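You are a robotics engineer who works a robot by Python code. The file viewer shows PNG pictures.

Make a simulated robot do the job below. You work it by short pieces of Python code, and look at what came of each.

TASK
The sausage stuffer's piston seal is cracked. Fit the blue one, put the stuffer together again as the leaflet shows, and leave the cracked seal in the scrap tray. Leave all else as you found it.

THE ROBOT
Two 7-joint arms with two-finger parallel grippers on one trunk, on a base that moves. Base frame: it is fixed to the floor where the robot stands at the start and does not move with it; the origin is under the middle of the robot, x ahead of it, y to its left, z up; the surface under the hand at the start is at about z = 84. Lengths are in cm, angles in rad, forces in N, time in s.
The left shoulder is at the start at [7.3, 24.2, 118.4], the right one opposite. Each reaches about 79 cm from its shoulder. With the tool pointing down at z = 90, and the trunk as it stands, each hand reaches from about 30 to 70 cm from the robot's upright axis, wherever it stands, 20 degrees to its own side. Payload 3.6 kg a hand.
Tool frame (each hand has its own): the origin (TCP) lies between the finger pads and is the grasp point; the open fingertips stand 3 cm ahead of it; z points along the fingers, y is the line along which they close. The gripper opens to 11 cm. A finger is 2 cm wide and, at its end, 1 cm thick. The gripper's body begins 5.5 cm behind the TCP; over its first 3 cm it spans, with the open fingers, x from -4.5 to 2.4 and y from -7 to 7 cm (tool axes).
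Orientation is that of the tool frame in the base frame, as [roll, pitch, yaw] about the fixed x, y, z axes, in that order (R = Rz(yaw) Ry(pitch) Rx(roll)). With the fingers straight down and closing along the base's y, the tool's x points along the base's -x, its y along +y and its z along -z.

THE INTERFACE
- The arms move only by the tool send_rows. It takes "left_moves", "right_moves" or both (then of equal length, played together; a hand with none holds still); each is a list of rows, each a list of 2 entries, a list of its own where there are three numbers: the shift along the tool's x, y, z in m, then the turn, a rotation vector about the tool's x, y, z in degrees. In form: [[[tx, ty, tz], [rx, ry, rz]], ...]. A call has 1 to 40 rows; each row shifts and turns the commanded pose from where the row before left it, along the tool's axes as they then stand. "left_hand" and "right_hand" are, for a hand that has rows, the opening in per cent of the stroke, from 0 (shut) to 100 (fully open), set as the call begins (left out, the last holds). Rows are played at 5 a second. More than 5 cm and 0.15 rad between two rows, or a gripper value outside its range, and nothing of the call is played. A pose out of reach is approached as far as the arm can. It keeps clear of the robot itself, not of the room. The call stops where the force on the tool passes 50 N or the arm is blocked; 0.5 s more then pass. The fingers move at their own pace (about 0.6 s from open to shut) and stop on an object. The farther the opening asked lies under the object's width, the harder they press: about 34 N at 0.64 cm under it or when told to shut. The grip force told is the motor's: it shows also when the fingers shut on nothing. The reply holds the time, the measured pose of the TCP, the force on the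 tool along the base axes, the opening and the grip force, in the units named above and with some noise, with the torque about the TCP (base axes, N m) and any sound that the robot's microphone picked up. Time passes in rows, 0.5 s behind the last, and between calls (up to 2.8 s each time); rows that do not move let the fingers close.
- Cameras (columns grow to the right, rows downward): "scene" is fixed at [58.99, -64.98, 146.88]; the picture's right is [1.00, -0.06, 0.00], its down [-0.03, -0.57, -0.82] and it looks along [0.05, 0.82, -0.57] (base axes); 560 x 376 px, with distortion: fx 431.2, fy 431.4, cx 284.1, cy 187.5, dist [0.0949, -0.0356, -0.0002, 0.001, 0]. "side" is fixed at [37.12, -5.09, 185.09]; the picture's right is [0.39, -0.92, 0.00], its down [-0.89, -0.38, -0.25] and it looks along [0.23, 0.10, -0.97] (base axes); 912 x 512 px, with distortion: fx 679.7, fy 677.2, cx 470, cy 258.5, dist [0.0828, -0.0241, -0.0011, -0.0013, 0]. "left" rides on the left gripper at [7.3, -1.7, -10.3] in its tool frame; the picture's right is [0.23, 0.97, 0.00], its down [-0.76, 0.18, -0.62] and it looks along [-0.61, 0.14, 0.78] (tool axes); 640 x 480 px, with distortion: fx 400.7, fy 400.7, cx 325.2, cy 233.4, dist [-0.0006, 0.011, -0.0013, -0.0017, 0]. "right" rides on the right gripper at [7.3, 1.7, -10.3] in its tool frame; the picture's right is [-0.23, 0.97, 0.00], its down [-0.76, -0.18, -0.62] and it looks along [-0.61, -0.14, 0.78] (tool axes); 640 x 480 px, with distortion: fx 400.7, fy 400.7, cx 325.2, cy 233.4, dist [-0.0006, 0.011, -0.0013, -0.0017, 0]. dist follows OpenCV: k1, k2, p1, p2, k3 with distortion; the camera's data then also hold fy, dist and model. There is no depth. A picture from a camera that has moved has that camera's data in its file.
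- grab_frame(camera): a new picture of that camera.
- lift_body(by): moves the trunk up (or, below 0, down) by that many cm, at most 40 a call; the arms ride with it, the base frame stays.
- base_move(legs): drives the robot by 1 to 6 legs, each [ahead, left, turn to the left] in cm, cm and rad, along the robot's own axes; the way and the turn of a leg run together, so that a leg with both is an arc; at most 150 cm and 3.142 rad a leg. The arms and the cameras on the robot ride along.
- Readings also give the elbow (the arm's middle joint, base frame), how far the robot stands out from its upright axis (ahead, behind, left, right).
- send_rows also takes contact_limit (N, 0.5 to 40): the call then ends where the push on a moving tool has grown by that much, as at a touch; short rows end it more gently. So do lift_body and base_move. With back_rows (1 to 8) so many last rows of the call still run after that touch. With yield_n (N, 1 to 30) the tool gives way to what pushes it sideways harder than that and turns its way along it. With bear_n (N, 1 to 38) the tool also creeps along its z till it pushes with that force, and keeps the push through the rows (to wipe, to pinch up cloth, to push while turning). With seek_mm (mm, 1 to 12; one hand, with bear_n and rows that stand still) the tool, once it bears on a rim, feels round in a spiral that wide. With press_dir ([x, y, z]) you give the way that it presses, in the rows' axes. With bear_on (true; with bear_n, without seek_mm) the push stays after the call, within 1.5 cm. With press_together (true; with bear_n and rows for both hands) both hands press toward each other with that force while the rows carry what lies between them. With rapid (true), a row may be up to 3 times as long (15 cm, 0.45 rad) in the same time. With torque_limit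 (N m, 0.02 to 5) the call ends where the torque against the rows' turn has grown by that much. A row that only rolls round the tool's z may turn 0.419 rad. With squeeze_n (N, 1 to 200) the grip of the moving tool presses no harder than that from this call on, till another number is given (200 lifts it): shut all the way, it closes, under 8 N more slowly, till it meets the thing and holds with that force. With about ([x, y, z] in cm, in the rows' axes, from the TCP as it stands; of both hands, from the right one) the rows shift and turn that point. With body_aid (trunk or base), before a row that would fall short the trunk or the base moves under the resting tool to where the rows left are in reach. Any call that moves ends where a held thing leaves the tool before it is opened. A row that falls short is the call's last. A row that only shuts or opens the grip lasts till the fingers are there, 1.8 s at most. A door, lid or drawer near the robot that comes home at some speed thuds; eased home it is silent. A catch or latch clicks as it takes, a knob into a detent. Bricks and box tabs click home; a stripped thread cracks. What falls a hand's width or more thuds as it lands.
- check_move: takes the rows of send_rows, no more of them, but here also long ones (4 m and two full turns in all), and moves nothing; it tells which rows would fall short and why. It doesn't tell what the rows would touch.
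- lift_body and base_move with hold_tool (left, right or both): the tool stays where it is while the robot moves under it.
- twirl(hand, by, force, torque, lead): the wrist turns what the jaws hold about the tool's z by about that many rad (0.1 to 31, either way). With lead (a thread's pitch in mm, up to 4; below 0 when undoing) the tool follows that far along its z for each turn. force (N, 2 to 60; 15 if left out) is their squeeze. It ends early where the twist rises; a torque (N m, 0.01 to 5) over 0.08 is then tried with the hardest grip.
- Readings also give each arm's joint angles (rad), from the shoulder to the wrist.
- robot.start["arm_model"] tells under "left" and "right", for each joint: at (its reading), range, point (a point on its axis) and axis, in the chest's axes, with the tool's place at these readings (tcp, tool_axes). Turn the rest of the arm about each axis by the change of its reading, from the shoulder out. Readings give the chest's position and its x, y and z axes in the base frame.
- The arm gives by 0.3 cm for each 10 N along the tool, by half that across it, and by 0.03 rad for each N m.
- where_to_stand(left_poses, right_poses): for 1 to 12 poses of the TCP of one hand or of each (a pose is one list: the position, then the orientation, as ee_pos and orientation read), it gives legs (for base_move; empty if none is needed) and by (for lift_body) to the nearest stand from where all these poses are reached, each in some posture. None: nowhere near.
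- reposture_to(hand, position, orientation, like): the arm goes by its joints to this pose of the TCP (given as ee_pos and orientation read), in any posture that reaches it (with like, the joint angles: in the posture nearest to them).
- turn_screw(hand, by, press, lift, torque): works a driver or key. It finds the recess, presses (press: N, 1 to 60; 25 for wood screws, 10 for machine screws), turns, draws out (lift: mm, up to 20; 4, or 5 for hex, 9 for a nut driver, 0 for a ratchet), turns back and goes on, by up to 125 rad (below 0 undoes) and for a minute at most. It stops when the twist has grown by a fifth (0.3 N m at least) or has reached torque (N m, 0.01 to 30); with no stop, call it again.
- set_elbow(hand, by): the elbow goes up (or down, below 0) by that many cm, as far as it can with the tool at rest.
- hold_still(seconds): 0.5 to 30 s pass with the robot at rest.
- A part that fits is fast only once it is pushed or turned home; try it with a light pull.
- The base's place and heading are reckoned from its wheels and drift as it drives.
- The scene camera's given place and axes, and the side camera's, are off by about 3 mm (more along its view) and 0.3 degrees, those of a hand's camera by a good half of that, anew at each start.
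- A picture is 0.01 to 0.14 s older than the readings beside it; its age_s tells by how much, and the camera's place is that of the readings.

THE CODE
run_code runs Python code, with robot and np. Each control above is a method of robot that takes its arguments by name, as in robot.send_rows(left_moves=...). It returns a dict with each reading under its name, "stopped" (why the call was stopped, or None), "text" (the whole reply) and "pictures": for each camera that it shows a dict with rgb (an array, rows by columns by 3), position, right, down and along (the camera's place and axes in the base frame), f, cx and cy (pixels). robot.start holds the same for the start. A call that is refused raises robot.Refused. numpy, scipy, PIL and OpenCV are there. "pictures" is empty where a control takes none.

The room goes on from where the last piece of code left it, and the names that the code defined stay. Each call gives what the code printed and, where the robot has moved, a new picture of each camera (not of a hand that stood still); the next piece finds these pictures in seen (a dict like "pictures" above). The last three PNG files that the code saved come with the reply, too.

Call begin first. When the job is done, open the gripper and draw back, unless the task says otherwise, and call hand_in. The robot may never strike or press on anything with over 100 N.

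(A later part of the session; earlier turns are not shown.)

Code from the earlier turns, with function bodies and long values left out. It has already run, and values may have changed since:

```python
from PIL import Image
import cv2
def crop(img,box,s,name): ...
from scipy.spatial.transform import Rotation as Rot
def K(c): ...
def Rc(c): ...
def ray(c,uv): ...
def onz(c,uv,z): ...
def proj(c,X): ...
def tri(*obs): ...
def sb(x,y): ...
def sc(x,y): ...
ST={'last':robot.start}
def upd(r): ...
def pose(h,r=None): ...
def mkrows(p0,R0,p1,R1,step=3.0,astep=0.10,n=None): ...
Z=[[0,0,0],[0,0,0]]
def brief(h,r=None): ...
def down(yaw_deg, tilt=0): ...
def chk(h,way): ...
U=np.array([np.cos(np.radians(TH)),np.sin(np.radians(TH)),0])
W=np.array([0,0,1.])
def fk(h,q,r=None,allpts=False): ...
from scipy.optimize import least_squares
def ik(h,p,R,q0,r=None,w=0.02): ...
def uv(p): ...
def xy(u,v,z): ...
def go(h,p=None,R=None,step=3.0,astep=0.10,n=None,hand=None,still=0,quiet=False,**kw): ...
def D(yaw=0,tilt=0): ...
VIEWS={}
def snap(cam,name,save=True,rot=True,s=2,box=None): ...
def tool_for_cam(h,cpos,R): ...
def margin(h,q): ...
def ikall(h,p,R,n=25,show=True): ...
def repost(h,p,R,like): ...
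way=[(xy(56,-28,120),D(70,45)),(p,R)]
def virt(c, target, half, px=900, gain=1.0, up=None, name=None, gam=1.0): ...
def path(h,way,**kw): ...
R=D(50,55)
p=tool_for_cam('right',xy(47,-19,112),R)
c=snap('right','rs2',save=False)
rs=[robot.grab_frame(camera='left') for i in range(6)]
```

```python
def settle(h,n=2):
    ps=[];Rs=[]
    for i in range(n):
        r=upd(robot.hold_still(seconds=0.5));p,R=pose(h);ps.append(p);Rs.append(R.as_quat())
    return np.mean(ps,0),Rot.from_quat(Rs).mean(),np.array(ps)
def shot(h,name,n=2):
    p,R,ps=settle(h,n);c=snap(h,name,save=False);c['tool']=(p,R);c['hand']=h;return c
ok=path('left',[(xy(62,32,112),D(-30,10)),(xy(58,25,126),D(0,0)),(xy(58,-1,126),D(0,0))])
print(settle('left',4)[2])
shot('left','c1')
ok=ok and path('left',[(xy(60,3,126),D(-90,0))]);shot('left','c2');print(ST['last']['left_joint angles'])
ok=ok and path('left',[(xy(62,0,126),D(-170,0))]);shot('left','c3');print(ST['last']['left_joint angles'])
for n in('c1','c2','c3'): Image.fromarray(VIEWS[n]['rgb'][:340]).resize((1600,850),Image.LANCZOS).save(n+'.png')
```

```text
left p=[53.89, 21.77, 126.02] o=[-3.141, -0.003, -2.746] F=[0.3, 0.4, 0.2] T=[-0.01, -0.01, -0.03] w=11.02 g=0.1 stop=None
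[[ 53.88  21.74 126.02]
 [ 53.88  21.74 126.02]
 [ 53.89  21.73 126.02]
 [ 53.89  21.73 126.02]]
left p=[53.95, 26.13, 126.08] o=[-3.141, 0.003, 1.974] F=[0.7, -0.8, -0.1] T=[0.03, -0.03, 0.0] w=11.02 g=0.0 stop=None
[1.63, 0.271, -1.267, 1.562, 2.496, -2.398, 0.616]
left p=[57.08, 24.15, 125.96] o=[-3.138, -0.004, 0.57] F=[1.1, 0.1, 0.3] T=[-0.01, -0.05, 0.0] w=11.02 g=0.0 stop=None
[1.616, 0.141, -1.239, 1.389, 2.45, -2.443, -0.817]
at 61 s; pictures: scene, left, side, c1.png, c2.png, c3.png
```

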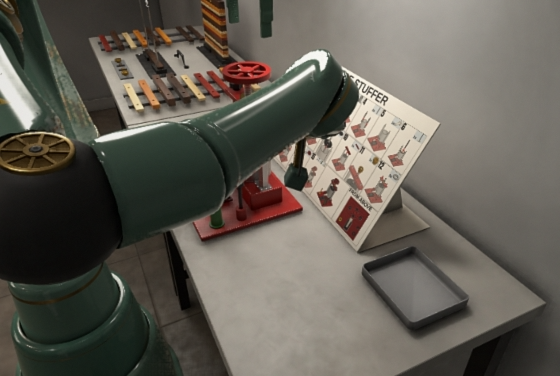

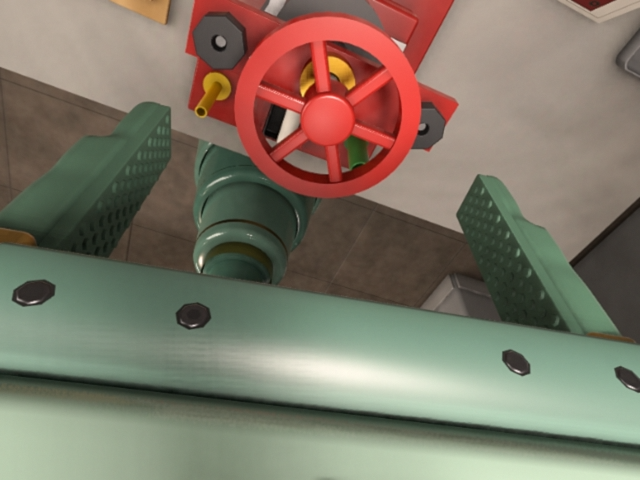

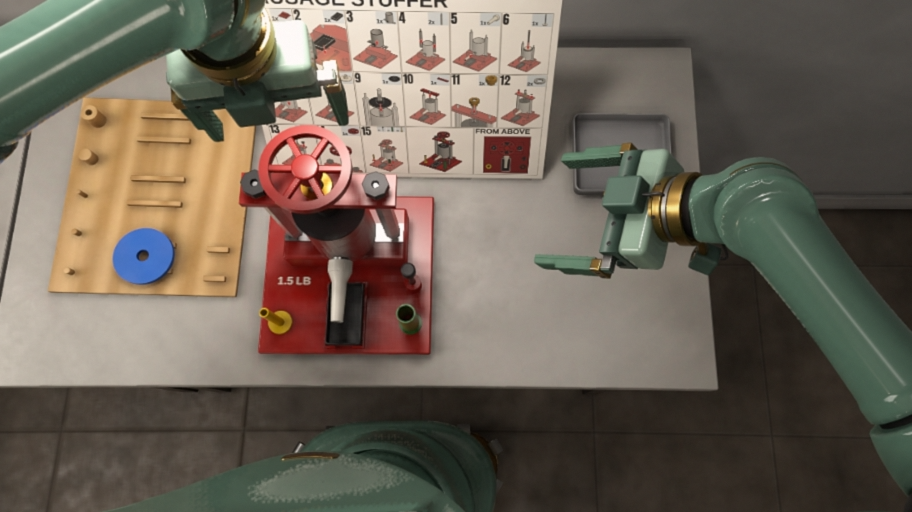

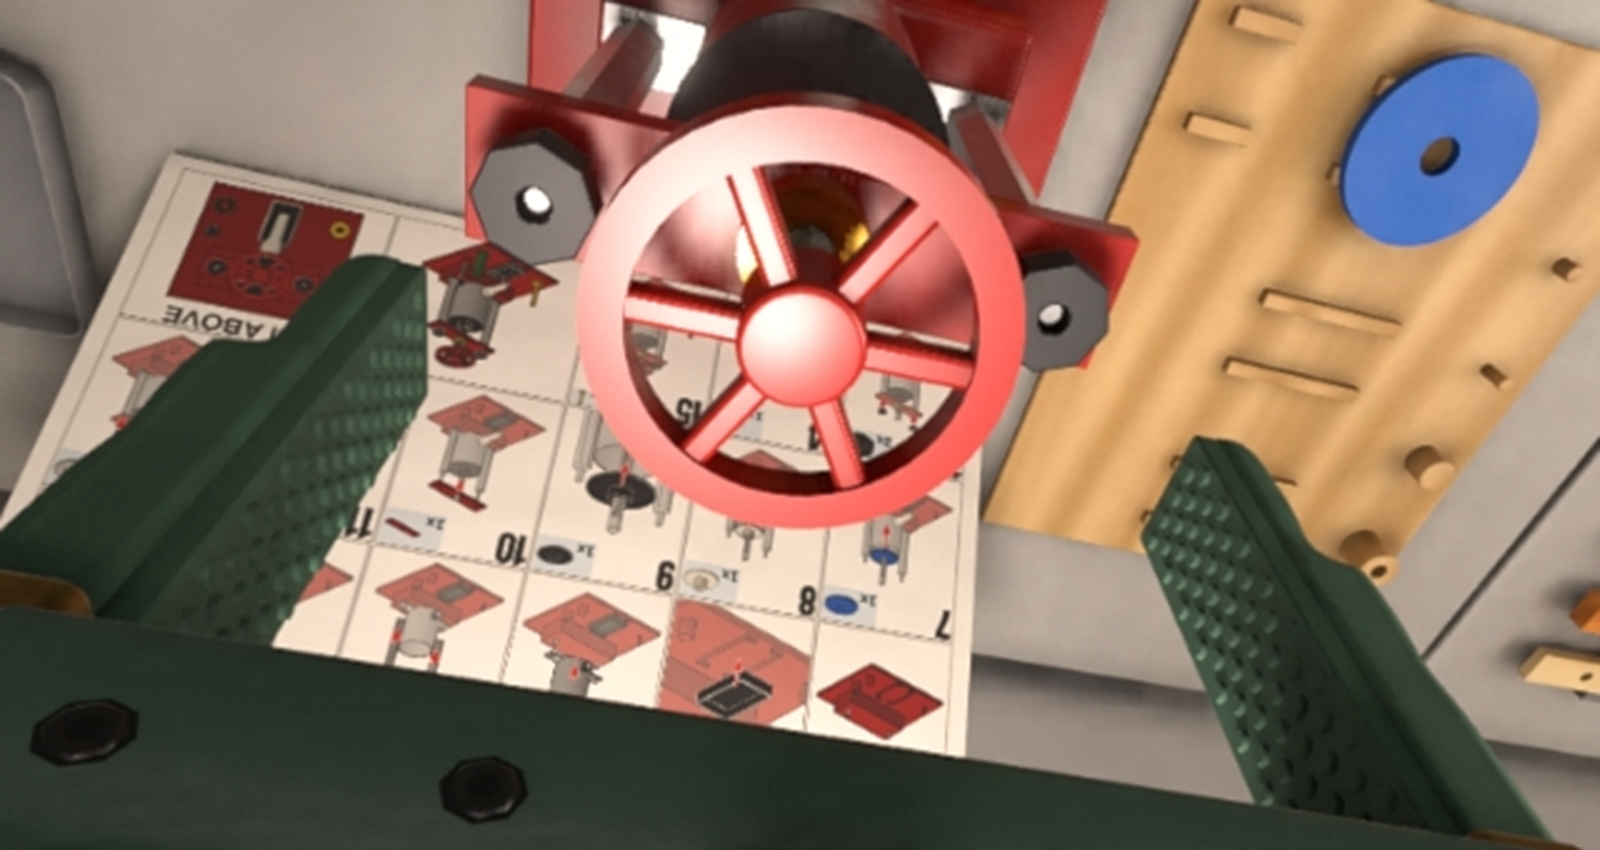

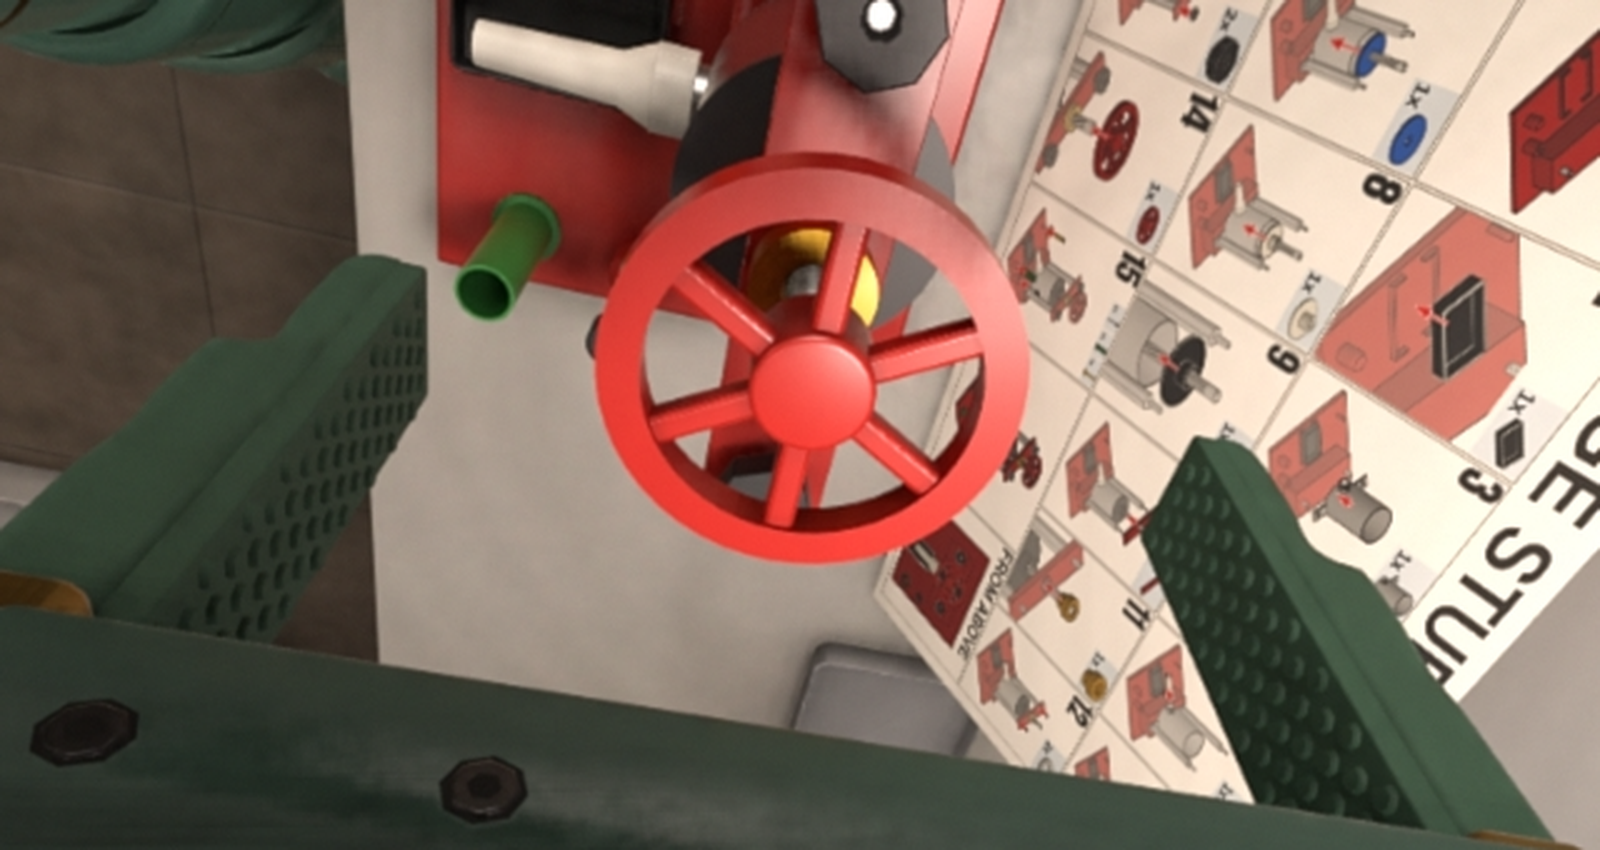

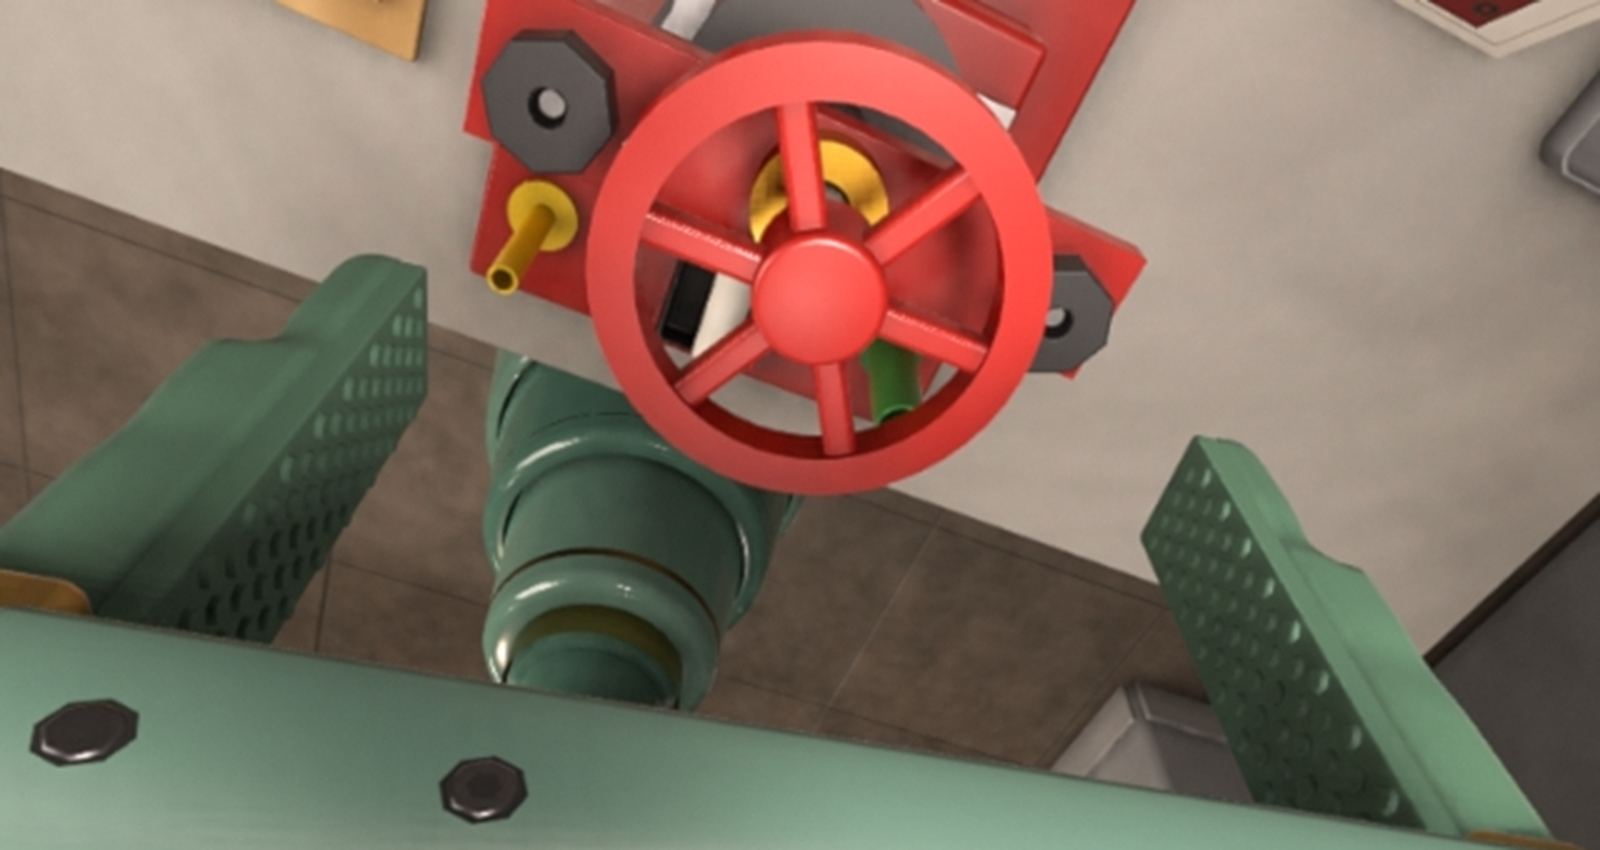

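```python
def e25(x,y): return ((x+.5)/2.5-.5,(y+.5)/2.5-.5)
def r2(x,y): return ((1279-x+.5)/2-.5,(959-y+.5)/2-.5)
OBS={'c1':{k:e25(*v) for k,v in dict(kR=(533,204),kL=(1057,320),hub=(802,348),bFR=(468,82),bFL=(1139,240),bBR=(466,236),bBL=(1086,367),blue=(1440,156),sock=(1378,570),leafBR=(172,153),boardBR=(984,520)).items()},
'c2':{k:e25(*v) for k,v in dict(kL=(880,20),hub=(812,393),green=(486,293),leafBR=(876,597)).items()},
'c3':{k:e25(*v) for k,v in dict(kL=(547,107),kR=(1058,322),hub=(819,303),bFL=(464,130),bBR=(1147,262),bFR=(1072,379),leafBR=(1495,57)).items()},
'lb1':{k:r2(*v) for k,v in dict(sock=(533,501),boardBR=(968,558)).items()},
'lb2':{k:r2(*v) for k,v in dict(sock=(64,793),boardBR=(583,544)).items()}}
# camera in the tool frame, as told
def cam_in_tool(c):
    p,R=c['tool'];return R.inv().apply(c['position']-p),R.inv().apply(Rc(c))
for n in OBS: print(n,cam_in_tool(VIEWS[n])[0],cam_in_tool(VIEWS[n])[1][2])
CAL={'left':np.zeros(6),'right':np.zeros(6)}
def fix(c,h=None,x=None):
    h=h or c.get('hand');x=CAL[h] if x is None else x
    d=dict(c);M=Rc(c);u_,s_,vt=np.linalg.svd(M);M=u_@vt
    d['position']=np.array(c['position'])+M.T@x[:3]
    M2=Rot.from_rotvec(x[3:]).as_matrix()@M
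    d['right'],d['down'],d['along']=M2;return d
names=[k for k in {k for o in OBS.values() for k in o} if sum(k in o for o in OBS.values())>1]
X0={k:tri(*[(VIEWS[n],o[k]) for n,o in OBS.items() if k in o]) for k in names}
for k in names: print(k,uv(X0[k][0]),X0[k][1])
def res(z):
    out=[]
    for n,o in OBS.items():
        c=fix(VIEWS[n],'left',z[:6])
        for k,q in o.items():
            if k in names: i=names.index(k);out+=list((proj(c,z[6+3*i:9+3*i])[0]-q)/(0.6 if n[0]=='c' else 1.2))
    return np.r_[out,z[:3]/.17,z[3:6]/.003]
s=least_squares(res,np.r_[np.zeros(6),np.concatenate([X0[k][0] for k in names])],loss='soft_l1')
print(s.x[:6],np.sqrt(np.diag(np.linalg.inv(s.jac.T@s.jac)))[:6]);print(s.fun.round(1))
for i,k in enumerate(names): print(k,uv(s.x[6+3*i:9+3*i]))
```

```text
c1 [  7.264  -1.548 -10.327] [-0.607  0.141  0.782]
c2 [  7.139  -1.653 -10.153] [-0.607  0.142  0.782]
c3 [  7.194  -1.616 -10.236] [-0.607  0.142  0.782]
lb1 [  7.207  -1.547 -10.206] [-0.608  0.141  0.782]
lb2 [  7.067  -1.684 -10.427] [-0.607  0.14   0.782]
bFR [ 58.72   -9.945 107.936] [0.09, 0.09]
kR [ 60.746  -7.771 109.886] [0.09, 0.09]
kL [ 60.644   6.506 110.098] [0.17, 0.09, 0.09]
sock [79.798 39.754 87.62 ] [0.1, 0.06, 0.1]
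boardBR [83.364 15.808 84.831] [0.07, 0.12, 0.12]
bBR [ 62.744  -9.909 108.067] [0.08, 0.08]
leafBR [ 72.084 -30.351  83.956] [0.15, 0.18, 0.03]
bFL [ 58.599   8.722 107.9  ] [0.07, 0.07]
hub [ 60.693  -0.597 115.159] [0.1, 0.06, 0.07]
[-0.099  0.282  0.126  0.     0.    -0.001] [0.043 0.255 0.186 0.002 0.002 0.002]
[-0.2  0.1 -1.5  0.2  0.2  0.1 -0.2  0.1  0.2  0.   0.  -0.   0.1  0.4
  0.1  0.5 -0.  -0.1  0.9 -1.9 -0.3  0.  -1.4 -1.5  0.2  2.4 -0.3 -0.1
  0.2 -0.2  0.2 -0.   0.   0.  -0.3 -0.1  0.7  0.2 -0.1 -0.3  0.   0.1
 -0.  -0.1  0.1  0.1 -0.6  1.7  0.7  0.1  0.  -0.3]
bFR [ 58.744  -9.63  108.977]
kR [ 60.703  -7.534 110.851]
kL [ 60.592   6.277 111.032]
sock [79.988 39.58  87.877]
boardBR [83.491 15.739 85.143]
bBR [ 62.631  -9.604 109.092]
leafBR [ 71.622 -29.424  85.646]
bFL [ 58.656   8.412 108.936]
hub [ 60.638  -0.595 115.909]
at 61 s; pictures: none, as the robot has not moved
```

```python
offs=np.array([cam_in_tool(VIEWS[n])[0] for n in OBS]);Mt=Rot.from_matrix([cam_in_tool(VIEWS[n])[1] for n in OBS])
print(offs.mean(0),(Mt*Mt.mean().inv()).as_rotvec()*1000)
def from_tool(c):
    p,R=c['tool'];d=dict(c);d['position']=p+R.apply(offs.mean(0));d['right'],d['down'],d['along']=R.apply(Mt.mean().as_matrix());return d
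def res2(z):
    out=[]
    for n,o in OBS.items():
        c=fix(from_tool(VIEWS[n]),'left',z[:6])
        for k,q in o.items():
            if k in names: i=names.index(k);out+=list((proj(c,z[6+3*i:9+3*i])[0]-q)/(0.6 if n[0]=='c' else 1.2))
    return np.r_[out,z[:3]/.17,z[3:6]/.003]
s2=least_squares(res2,s.x,loss='soft_l1');print(s.cost,s2.cost,s2.x[:6]);print(s2.fun.round(1))
for i in range(6):
    r=upd(robot.hold_still(seconds=3));c=snap('left','tmp',save=False);print(r['left_ee_pos'],r['left_orientation'],c['position'],cam_in_tool(c)[0],r['left_contact_force'])
```

```text
[  7.174  -1.61  -10.27 ] [[ 0.     0.158  1.093]
 [ 0.222 -1.092 -0.82 ]
 [ 0.002 -0.665  0.097]
 [ 0.462  0.503 -0.337]
 [-0.687  1.096 -0.034]]
7.553734241433741 6.515142981918063 [-0.051  0.155  0.196  0.     0.001 -0.001]
[-0.3  0.1 -0.6  0.2  0.6  0.1 -0.3  0.1  0.8  0.1 -0.1  0.  -0.   0.2
  0.1  0.5 -0.3 -0.1  0.5 -0.9 -1.4  0.4 -1.4 -1.6  0.2  0.9 -0.4 -0.1
  0.3 -0.8  0.7 -0.1 -0.1 -0.  -0.4 -0.1  0.6  0.2  0.1 -0.3  0.9  0.1
 -0.   0.  -0.3  0.3 -0.3  0.9  1.2  0.1  0.2 -0.2]
[57.08, 24.16, 125.97] [-3.138, -0.004, 0.57] [ 62.25  29.35 136.23] [  7.194  -1.616 -10.226] [-0.3, -0.3, 0.4]
[57.08, 24.16, 125.97] [-3.138, -0.004, 0.57] [ 62.25  29.35 136.23] [  7.194  -1.616 -10.226] [0.1, 0.4, 0.9]
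[57.08, 24.16, 125.97] [-3.138, -0.004, 0.57] [ 62.25  29.35 136.23] [  7.194  -1.616 -10.226] [-0.1, 0.6, -0.7]
[57.08, 24.16, 125.97] [-3.138, -0.002, 0.57] [ 62.25  29.35 136.23] [  7.174  -1.616 -10.24 ] [-0.1, -0.4, 0.7]
[57.08, 24.16, 125.97] [-3.138, -0.002, 0.57] [ 62.25  29.35 136.23] [  7.174  -1.616 -10.24 ] [-0.2, -0.2, -0.9]
[57.08, 24.16, 125.97] [-3.138, -0.004, 0.57] [ 62.25  29.35 136.23] [  7.194  -1.616 -10.226] [-0.1, -0.3, 1.2]
at 79 s; pictures: scene, side
```

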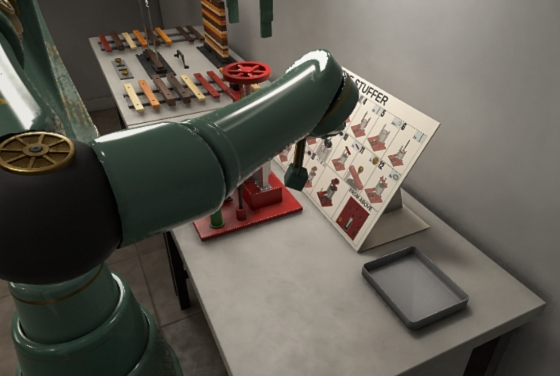

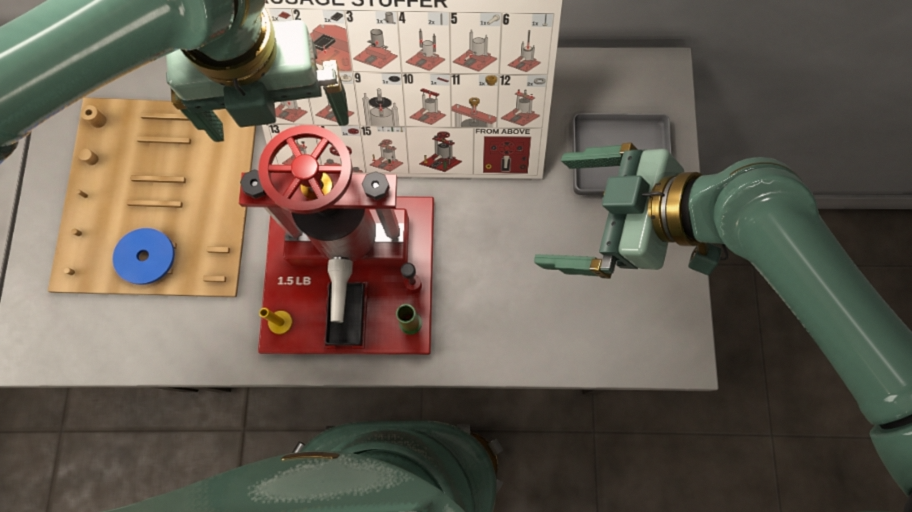

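```python
CAL['left']=(s.x[:6]+s2.x[:6])/2
OFF={'left':(offs.mean(0),Mt.mean().as_matrix())}
rn=['r0','leaf1','leaf2','r1','rs1'];OFF['right']=(np.mean([cam_in_tool(VIEWS[n])[0] for n in rn],0),Rot.from_matrix([cam_in_tool(VIEWS[n])[1] for n in rn]).mean().as_matrix());print(OFF['right'][0])
def shot(h,name=None,n=1):
    p,R,ps=settle(h,n);c=dict(robot.grab_frame(camera=h)['pictures'][h]);o,M=OFF[h]
    Rcam=Rot.from_matrix(Rc(c).T)*Rot.from_matrix(M.T).inv()
    Rm=Rot.from_quat([R.as_quat(),Rcam.as_quat()]).mean();pm=(p+np.array(c['position'])-Rm.apply(o))/2
    c['tool']=(pm,Rm);c['hand']=h;c['position']=pm+Rm.apply(o);c['right'],c['down'],c['along']=Rm.apply(M)
    c['raw']=dict(c);c=fix(c)
    if name:VIEWS[name]=c
    return c
CMD={'left':None,'right':None}
def rep(h):
    r=ST['last'];p,R=pose(h);F=np.array(r[h+'_contact_force']);T=np.array(r[h+'_wrist_torque'])
    e='' if CMD[h] is None else f" err={uv(p-CMD[h][0]).round(2)} aerr={np.degrees(uv((R*CMD[h][1].inv()).as_rotvec())).round(1)}"
    ex=[l for l in r['text'].split('\n') if not l.startswith(('left_','right_','t:','trunk','robot x','stands','chest','at '))]
    print(f"{h[0]} uv={uv(p).round(2)}{e} F={uv(F).round(1)} T={uv(T).round(2)} w={r[h+'_gripper_width']} g={r[h+'_finger_force']} stop={r['stopped']} {ex if ex else ''}")
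def mv(h,p=None,R=None,step=3.0,astep=0.10,n=None,hand=None,still=0,quiet=False,rebase=False,**kw):
    if CMD[h] is None or rebase: CMD[h]=pose(h)
    p0,R0=CMD[h]
    if p is None:p=p0
    if R is None:R=R0
    p=np.array(p,float);rows=mkrows(p0,R0,p,R,step,astep,n)+[Z]*still
    while rows:
        a={h+'_moves':rows[:40]};rows=rows[40:]
        if hand is not None:a[h+'_hand']=hand
        r=upd(robot.send_rows(**a,**kw))
        if r['stopped']:break
    CMD[h]=(p,R)
    if not quiet or r['stopped']: rep(h)
    if r['stopped'] or any(k in kw for k in('bear_n','yield_n','seek_mm')): CMD[h]=None
    return r
def path(h,way,**kw):
    st=CMD[h] or pose(h)
    way=[(np.array(p,float),R) for p,R in way]
    c=robot.check_move(**{h+'_moves':sum([mkrows(*a,*b,n=1) for a,b in zip([st]+way,way)],[])})
    if 'every row' not in c['text']: print('NOT IN REACH',c['text'][:400]);return False
    for w in way:
        r=mv(h,*w,quiet=True,**kw)
        if r['stopped']: return False
    rep(h);return True
def trim(h,k=1.0):
    # take up the gap between aim and measured pose (free air only)
    p,R=CMD[h];c=shot(h);pm,Rm=c['tool']
    CMD[h]=(p+(pm-p)*k,Rot.from_rotvec((Rm*R.inv()).as_rotvec()*k)*R);return mv(h,p,R,n=1,still=1)
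AX=np.array([60.64,-0.60])
def ax(z,du=0,dv=0): return xy(AX[0]+du,AX[1]+dv,z)
path('right',[(xy(58.7,-22,113),D(90,55))])
ok=path('left',[(ax(126),D(-85)),(ax(126),D(0)),(ax(121),D(0))])
trim('left')
c=shot('left','w0');c2=shot('right','w0r')
def circ(c,ctr,rad,img,col=(0,255,0),n=72):
    a=np.linspace(0,2*np.pi,n,endpoint=False);q=proj(c,np.array(ctr)+rad*np.c_[np.cos(a),np.sin(a),0*a])
    for x,y in q: cv2.circle(img,(int(round(x)),int(round(y))),1,col,-1)
v=virt(c,ax(116),7,up=U);circ(v,ax(115.8),4.9,v['rgb']);Image.fromarray(v['rgb']).save('v1.png')
v=virt(c2,ax(114),9,name='v2',gam=.7)
```

```text
[  7.174   1.725 -10.391]
r uv=[ 58.64 -21.87 113.15] err=[-0.06  0.13  0.15] aerr=[ 0.3  0.1 -0.1] F=[0.2 0.  0.3] T=[0.02 0.01 0.  ] w=11.02 g=0.0 stop=None ["right joints allow a turn about the tool's z of: [4.189, -3.142]"]
l uv=[ 60.57  -0.64 120.82] err=[-0.07 -0.04 -0.18] aerr=[0.1 0.1 0.1] F=[ 0.2 -1.  -0.4] T=[0.   0.   0.02] w=11.02 g=0.2 stop=None ["left joints allow a turn about the tool's z of: [5.411, -1.745]"]
l uv=[ 60.72  -0.45 120.9 ] err=[ 0.08  0.15 -0.1 ] aerr=[-0.   0.  -0.1] F=[-0.1  0.   0.3] T=[ 0.03 -0.01 -0.01] w=11.02 g=0.0 stop=None ["left joints allow a turn about the tool's z of: [5.411, -1.745]"]
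at 90 s; pictures: scene, right, left, side, v1.png, v2.png
```

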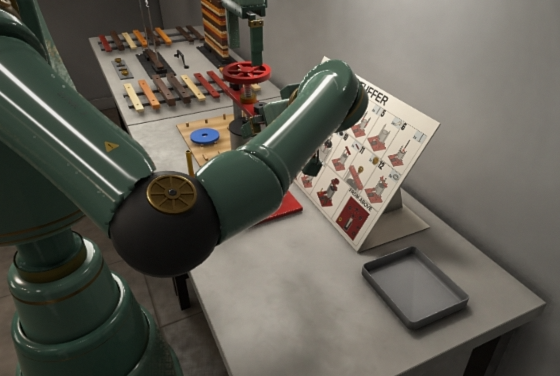

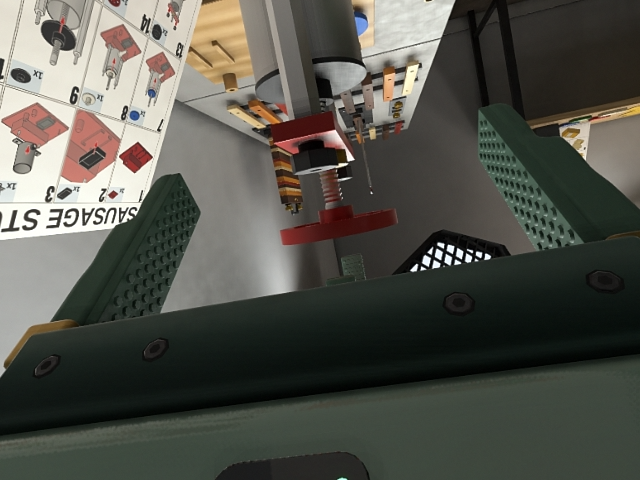

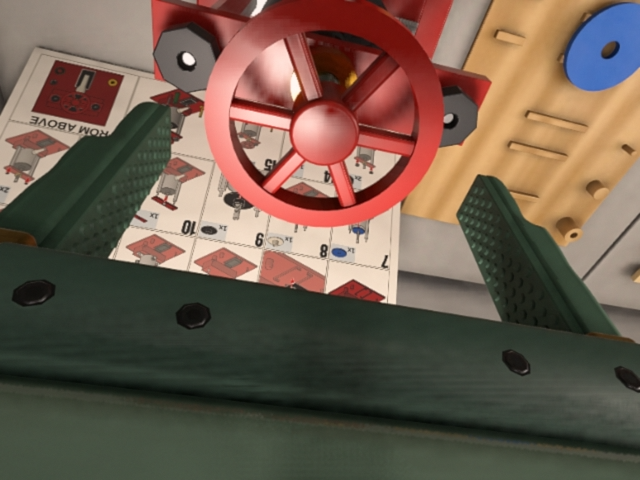

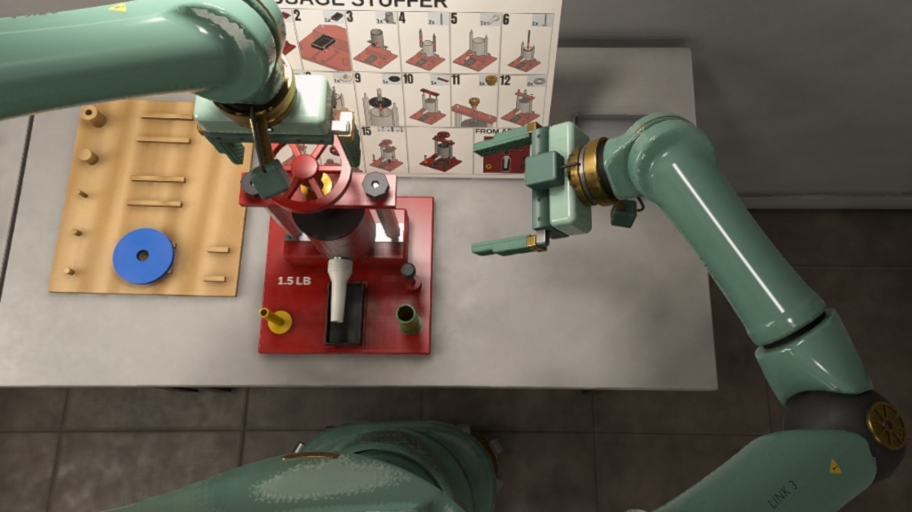

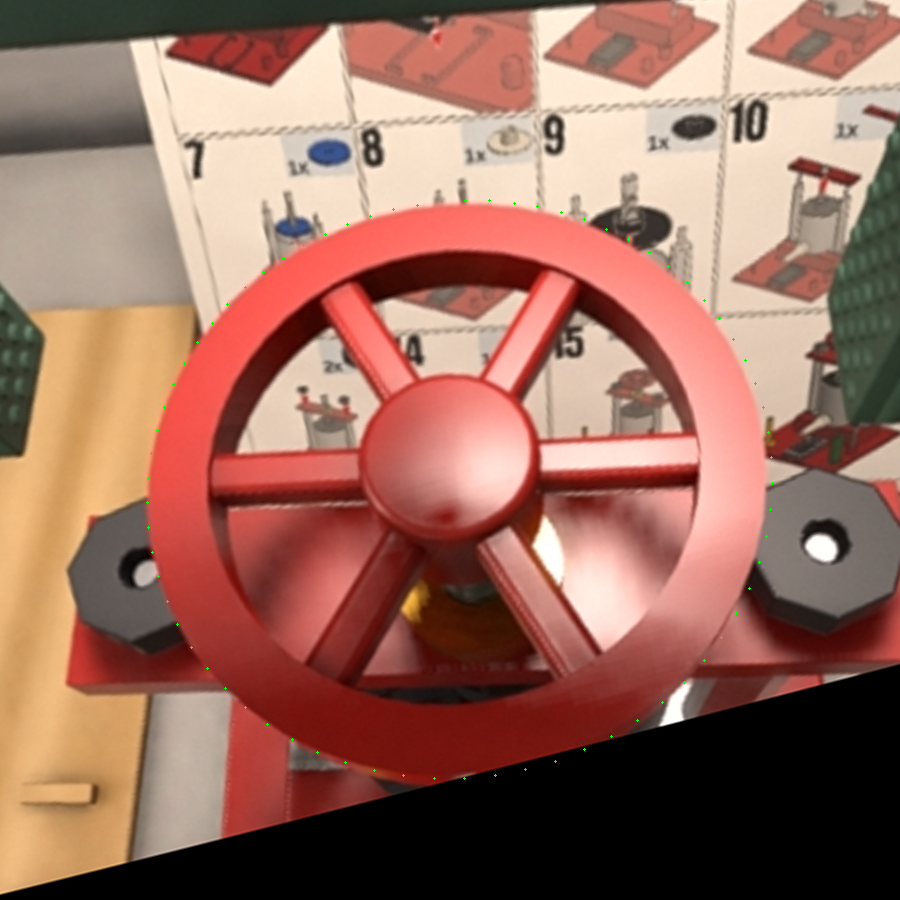

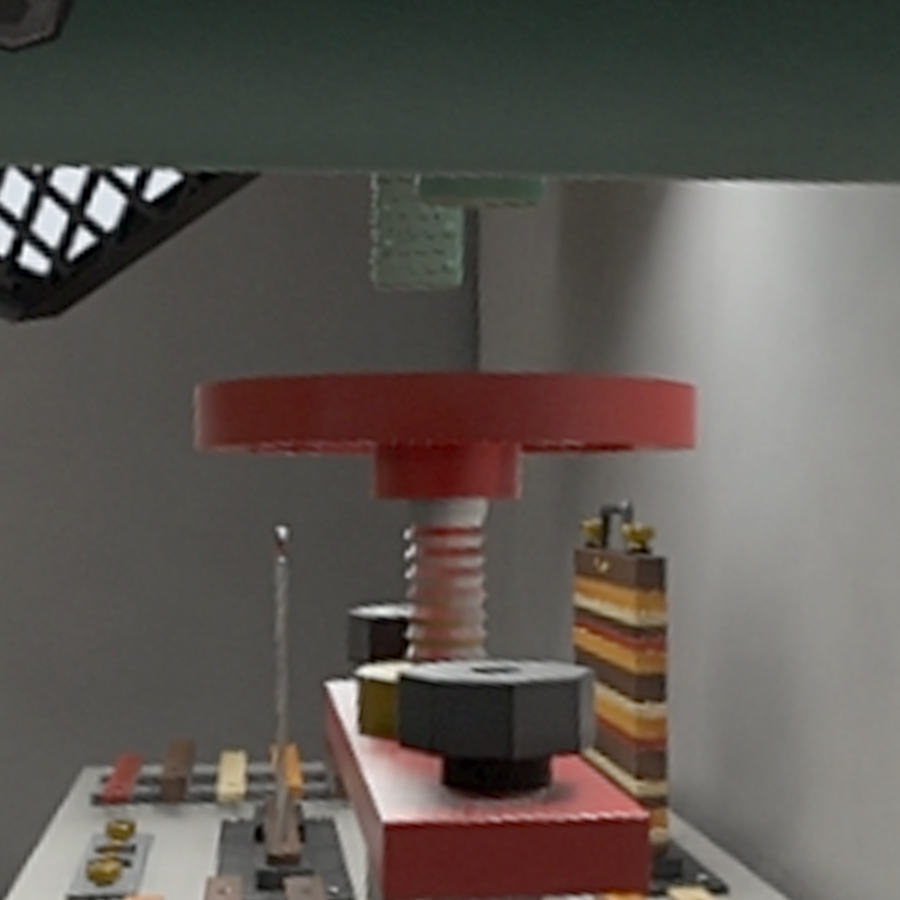

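```python
def rep(h):
    r=ST['last'];p,R=pose(h);F=np.array(r[h+'_contact_force']);T=np.array(r[h+'_wrist_torque'])
    e='' if CMD[h] is None else f" err={uv(p-CMD[h][0]).round(2)} aerr={np.degrees(uv((R*CMD[h][1].inv()).as_rotvec())).round(1)}"
    ex=[l for l in r['text'].split('\n') if not l.startswith(('left_','right_','t:','trunk','robot x','stands','chest','at ')) and 'joints allow' not in l]
    print(f"{h[0]} uv={uv(p).round(2)}{e} F={uv(F).round(1)} T={uv(T).round(2)} w={r[h+'_gripper_width']} g={r[h+'_finger_force']} stop={r['stopped']} {ex if ex else ''}")
def grip(h,pct,n=4,**kw): return mv(h,n=1,still=n-1,hand=pct,**kw)
r=mv('left',ax(116.6,0,-.08),step=1,contact_limit=4)
if not r['stopped']:
    grip('left',0,n=6,squeeze_n=25)
    c=shot('left','wg');GW=c['tool'];print(uv(GW[0]))
    c2=shot('right');virt(c2,ax(114),7,name='v1',gam=.7,px=700)
    r=mv('left',ax(117.6,0,-.08),step=.2,contact_limit=8,still=2)
    c2=shot('right');virt(c2,ax(114),7,name='v2',gam=.7,px=700)
```

```text
l uv=[ 60.81  -0.6  116.58] err=[ 0.17  0.08 -0.02] aerr=[0.1 0.1 0.1] F=[ 0.3 -0.   0.1] T=[0.04 0.04 0.  ] w=11.02 g=0.0 stop=None 
l uv=[ 60.84  -0.53 116.69] err=[0.2  0.15 0.09] aerr=[-0.3  0.2 -0. ] F=[ 0.4 -0.4  1.5] T=[0.   0.   0.04] w=9.95 g=20.6 stop=None 
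[ 60.81   -0.533 116.647]
l uv=[ 60.62  -0.45 117.61] err=[-0.02  0.23  0.01] aerr=[-0.4  0.2 -0.1] F=[-0.7 -0.4 -6.5] T=[-0.03  0.03  0.01] w=9.95 g=20.4 stop=None
at 97 s; pictures: scene, left, side, v1.png, v2.png
```

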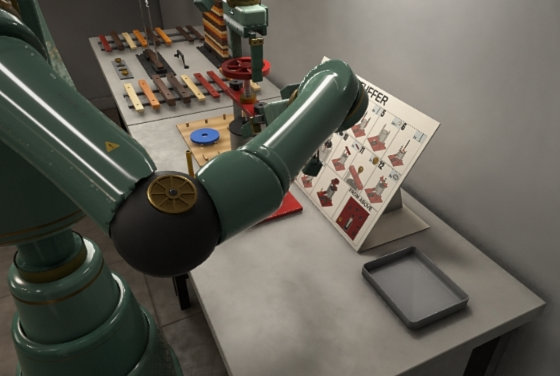

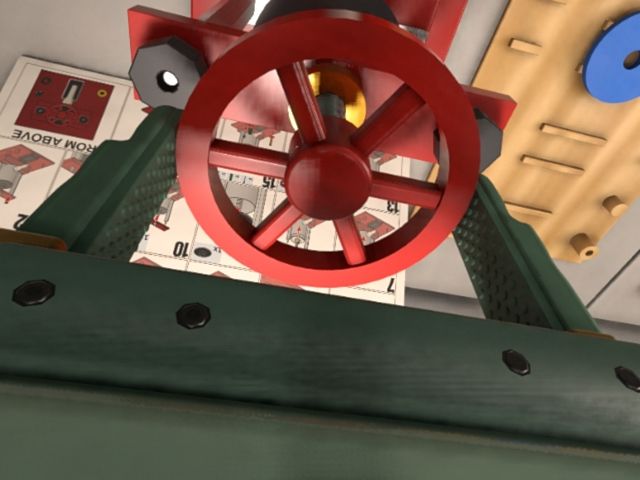

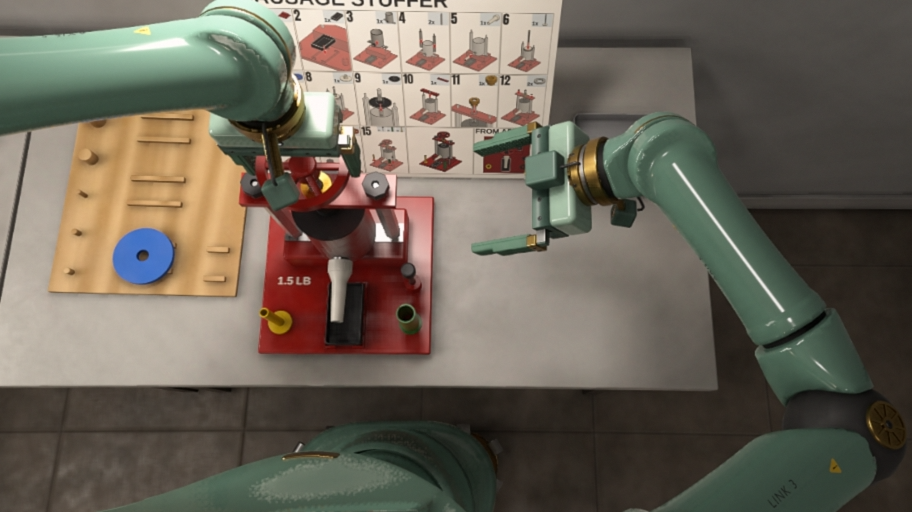

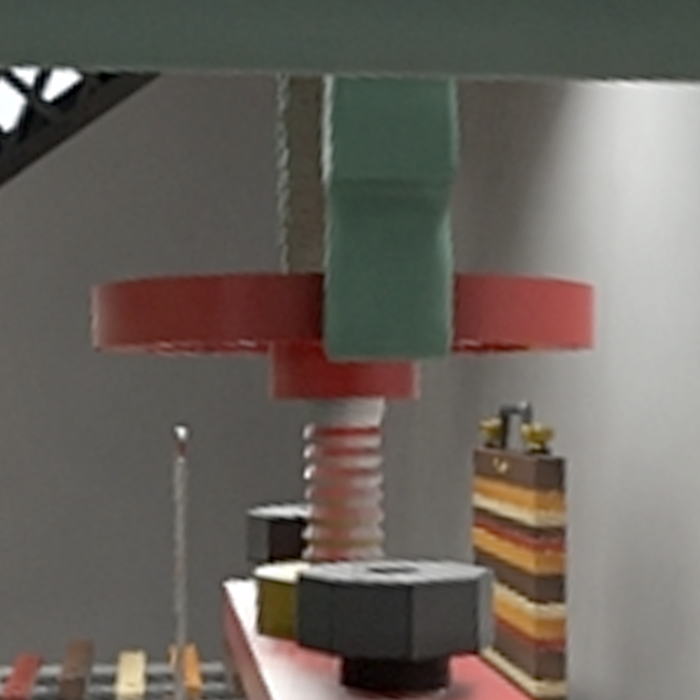

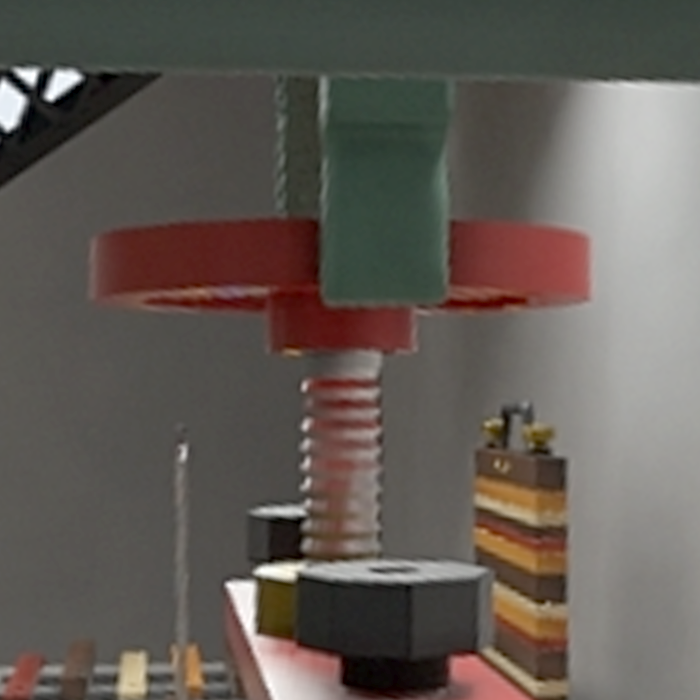

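```python
r=mv('left',ax(116.6,0,-.08),step=.25,contact_limit=10,still=2)
def apt(pt,R,s):  # TCP for a grip point s cm ahead of it
    return np.array(pt)-R.apply([0,0,s])
for yw in(10,20,30):
    Rr=D(yw,90);way=[(xy(54,-22,112),D(80,80)),(xy(50,-13,111.5),D(50,90)),(apt(ax(111.3),Rr,10),Rr),(apt(ax(111.3),Rr,1.7),Rr)]
    c=robot.check_move(right_moves=sum([mkrows(*a,*b,n=1) for a,b in zip([CMD['right']]+way,way)],[]));print(yw,c['text'][:250])
    q,e=ik('right',way[-1][0],Rr,ST['last']['right_joint angles']);print(q,e,[uv(x).round(0) for x in fk('right',q,allpts=True)[3:]])
```

```text
l uv=[ 60.77  -0.76 116.69] err=[ 0.13 -0.08  0.09] aerr=[-0.4  0.1 -0.1] F=[ 0.9 -0.1 -5.4] T=[-0.01 -0.03  0.04] w=9.95 g=20.5 stop=None 
10 right hand would fall short: row 3, 4 (row 3: the arm would meet the robot's body; short by 3.2 cm and 0.209 rad; another posture of the arm reaches the last pose; with body_aid the robot looks for a place from which the rows are in reach)
[-0.084 -0.115 -0.671  1.97   1.86   0.661 -2.465] 0.00013884806274243406 [array([ 18., -21., 104.]), array([ 25., -15., 104.]), array([ 40.,  -4., 111.]), array([ 46.,  -3., 111.]), array([ 59.,  -1., 111.])]
20 right hand would fall short: row 3 (row 3: the arm would meet the robot's body; short by 0.7 cm and 0.035 rad; another posture of the arm reaches the last pose; with body_aid the robot looks for a place from which the rows are in reach)
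[ 0.13   0.194 -0.845  2.028  2.051  0.798 -2.372] 0.00014101854124673693 [array([ 24., -30., 104.]), array([ 30., -23., 104.]), array([ 41.,  -8., 111.]), array([ 46.,  -6., 111.]), array([ 59.,  -1., 111.])]
30 every row is in reach
[ 0.326  0.416 -1.002  2.052  2.186  0.77  -2.19 ] 0.00013821551626569306 [array([ 30., -36., 107.]), array([ 35., -28., 106.]), array([ 43., -11., 111.]), array([ 47.,  -8., 111.]), array([ 59.,  -1., 111.])]
at 98 s; pictures: scene, left, side
```

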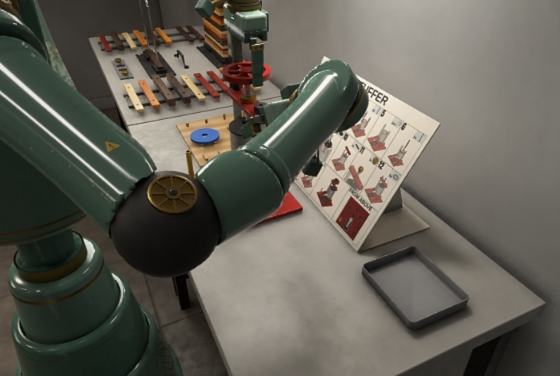

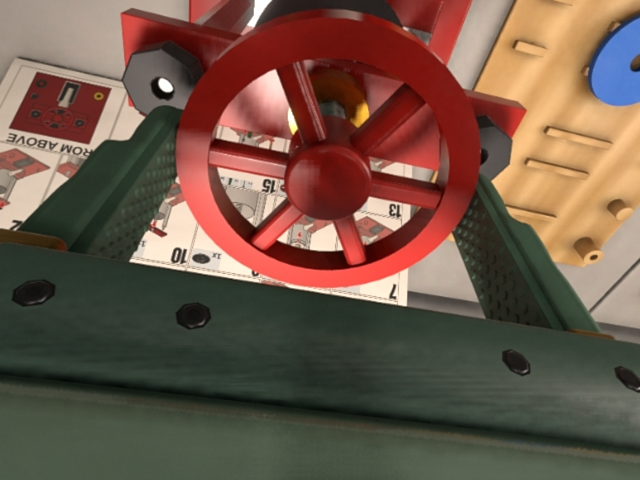

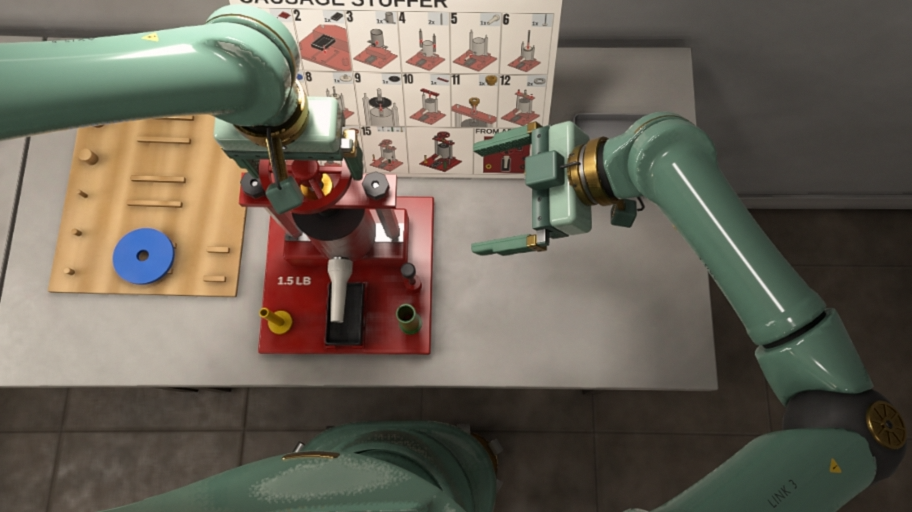

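```python
RR=D(30,90)
ok=path('right',[(xy(54,-22,112),D(80,80)),(xy(50,-13,111.5),D(50,90)),(apt(ax(111.3),RR,10),RR)],hand=38)
if ok:
    mv('right',apt(ax(111.3),RR,7),step=1,contact_limit=4)
    c=shot('right','rg0');v=virt(c,ax(111.3),6,gam=.7)
    for z in(109,110,111,112,113,114):
        q=proj(v,ax(z))[0];cv2.putText(v['rgb'],f'- {z}',(int(q[0]),int(q[1])+4),0,.5,(0,255,0),1)
    Image.fromarray(v['rgb']).save('v1.png');print(ST['last']['right_joint angles'],uv(ST['last']['right_elbow']));rep('left')
```

```text
r uv=[ 52.14  -5.65 111.51] err=[ 0.16 -0.05  0.21] aerr=[ 0.2  0.1 -0.1] F=[-0.4  0.8 -0.3] T=[-0.01  0.   -0.01] w=4.21 g=0.0 stop=None 
r uv=[ 54.64  -3.91 111.56] err=[0.06 0.19 0.26] aerr=[0.3 0.2 0. ] F=[ 0.7 -0.2  0.3] T=[ 0.02 -0.02  0.01] w=4.21 g=0.0 stop=None 
[0.267, 0.543, -1.073, 2.21, 2.061, 0.871, -2.138] [ 27.664 -40.03  107.72 ]
l uv=[ 60.78  -0.75 116.68] err=[ 0.14 -0.07  0.08] aerr=[-0.3  0.2 -0.1] F=[-0.2  0.2 -6.1] T=[0.02 0.01 0.  ] w=9.95 g=20.4 stop=None
at 105 s; pictures: scene, right, side, v1.png
```

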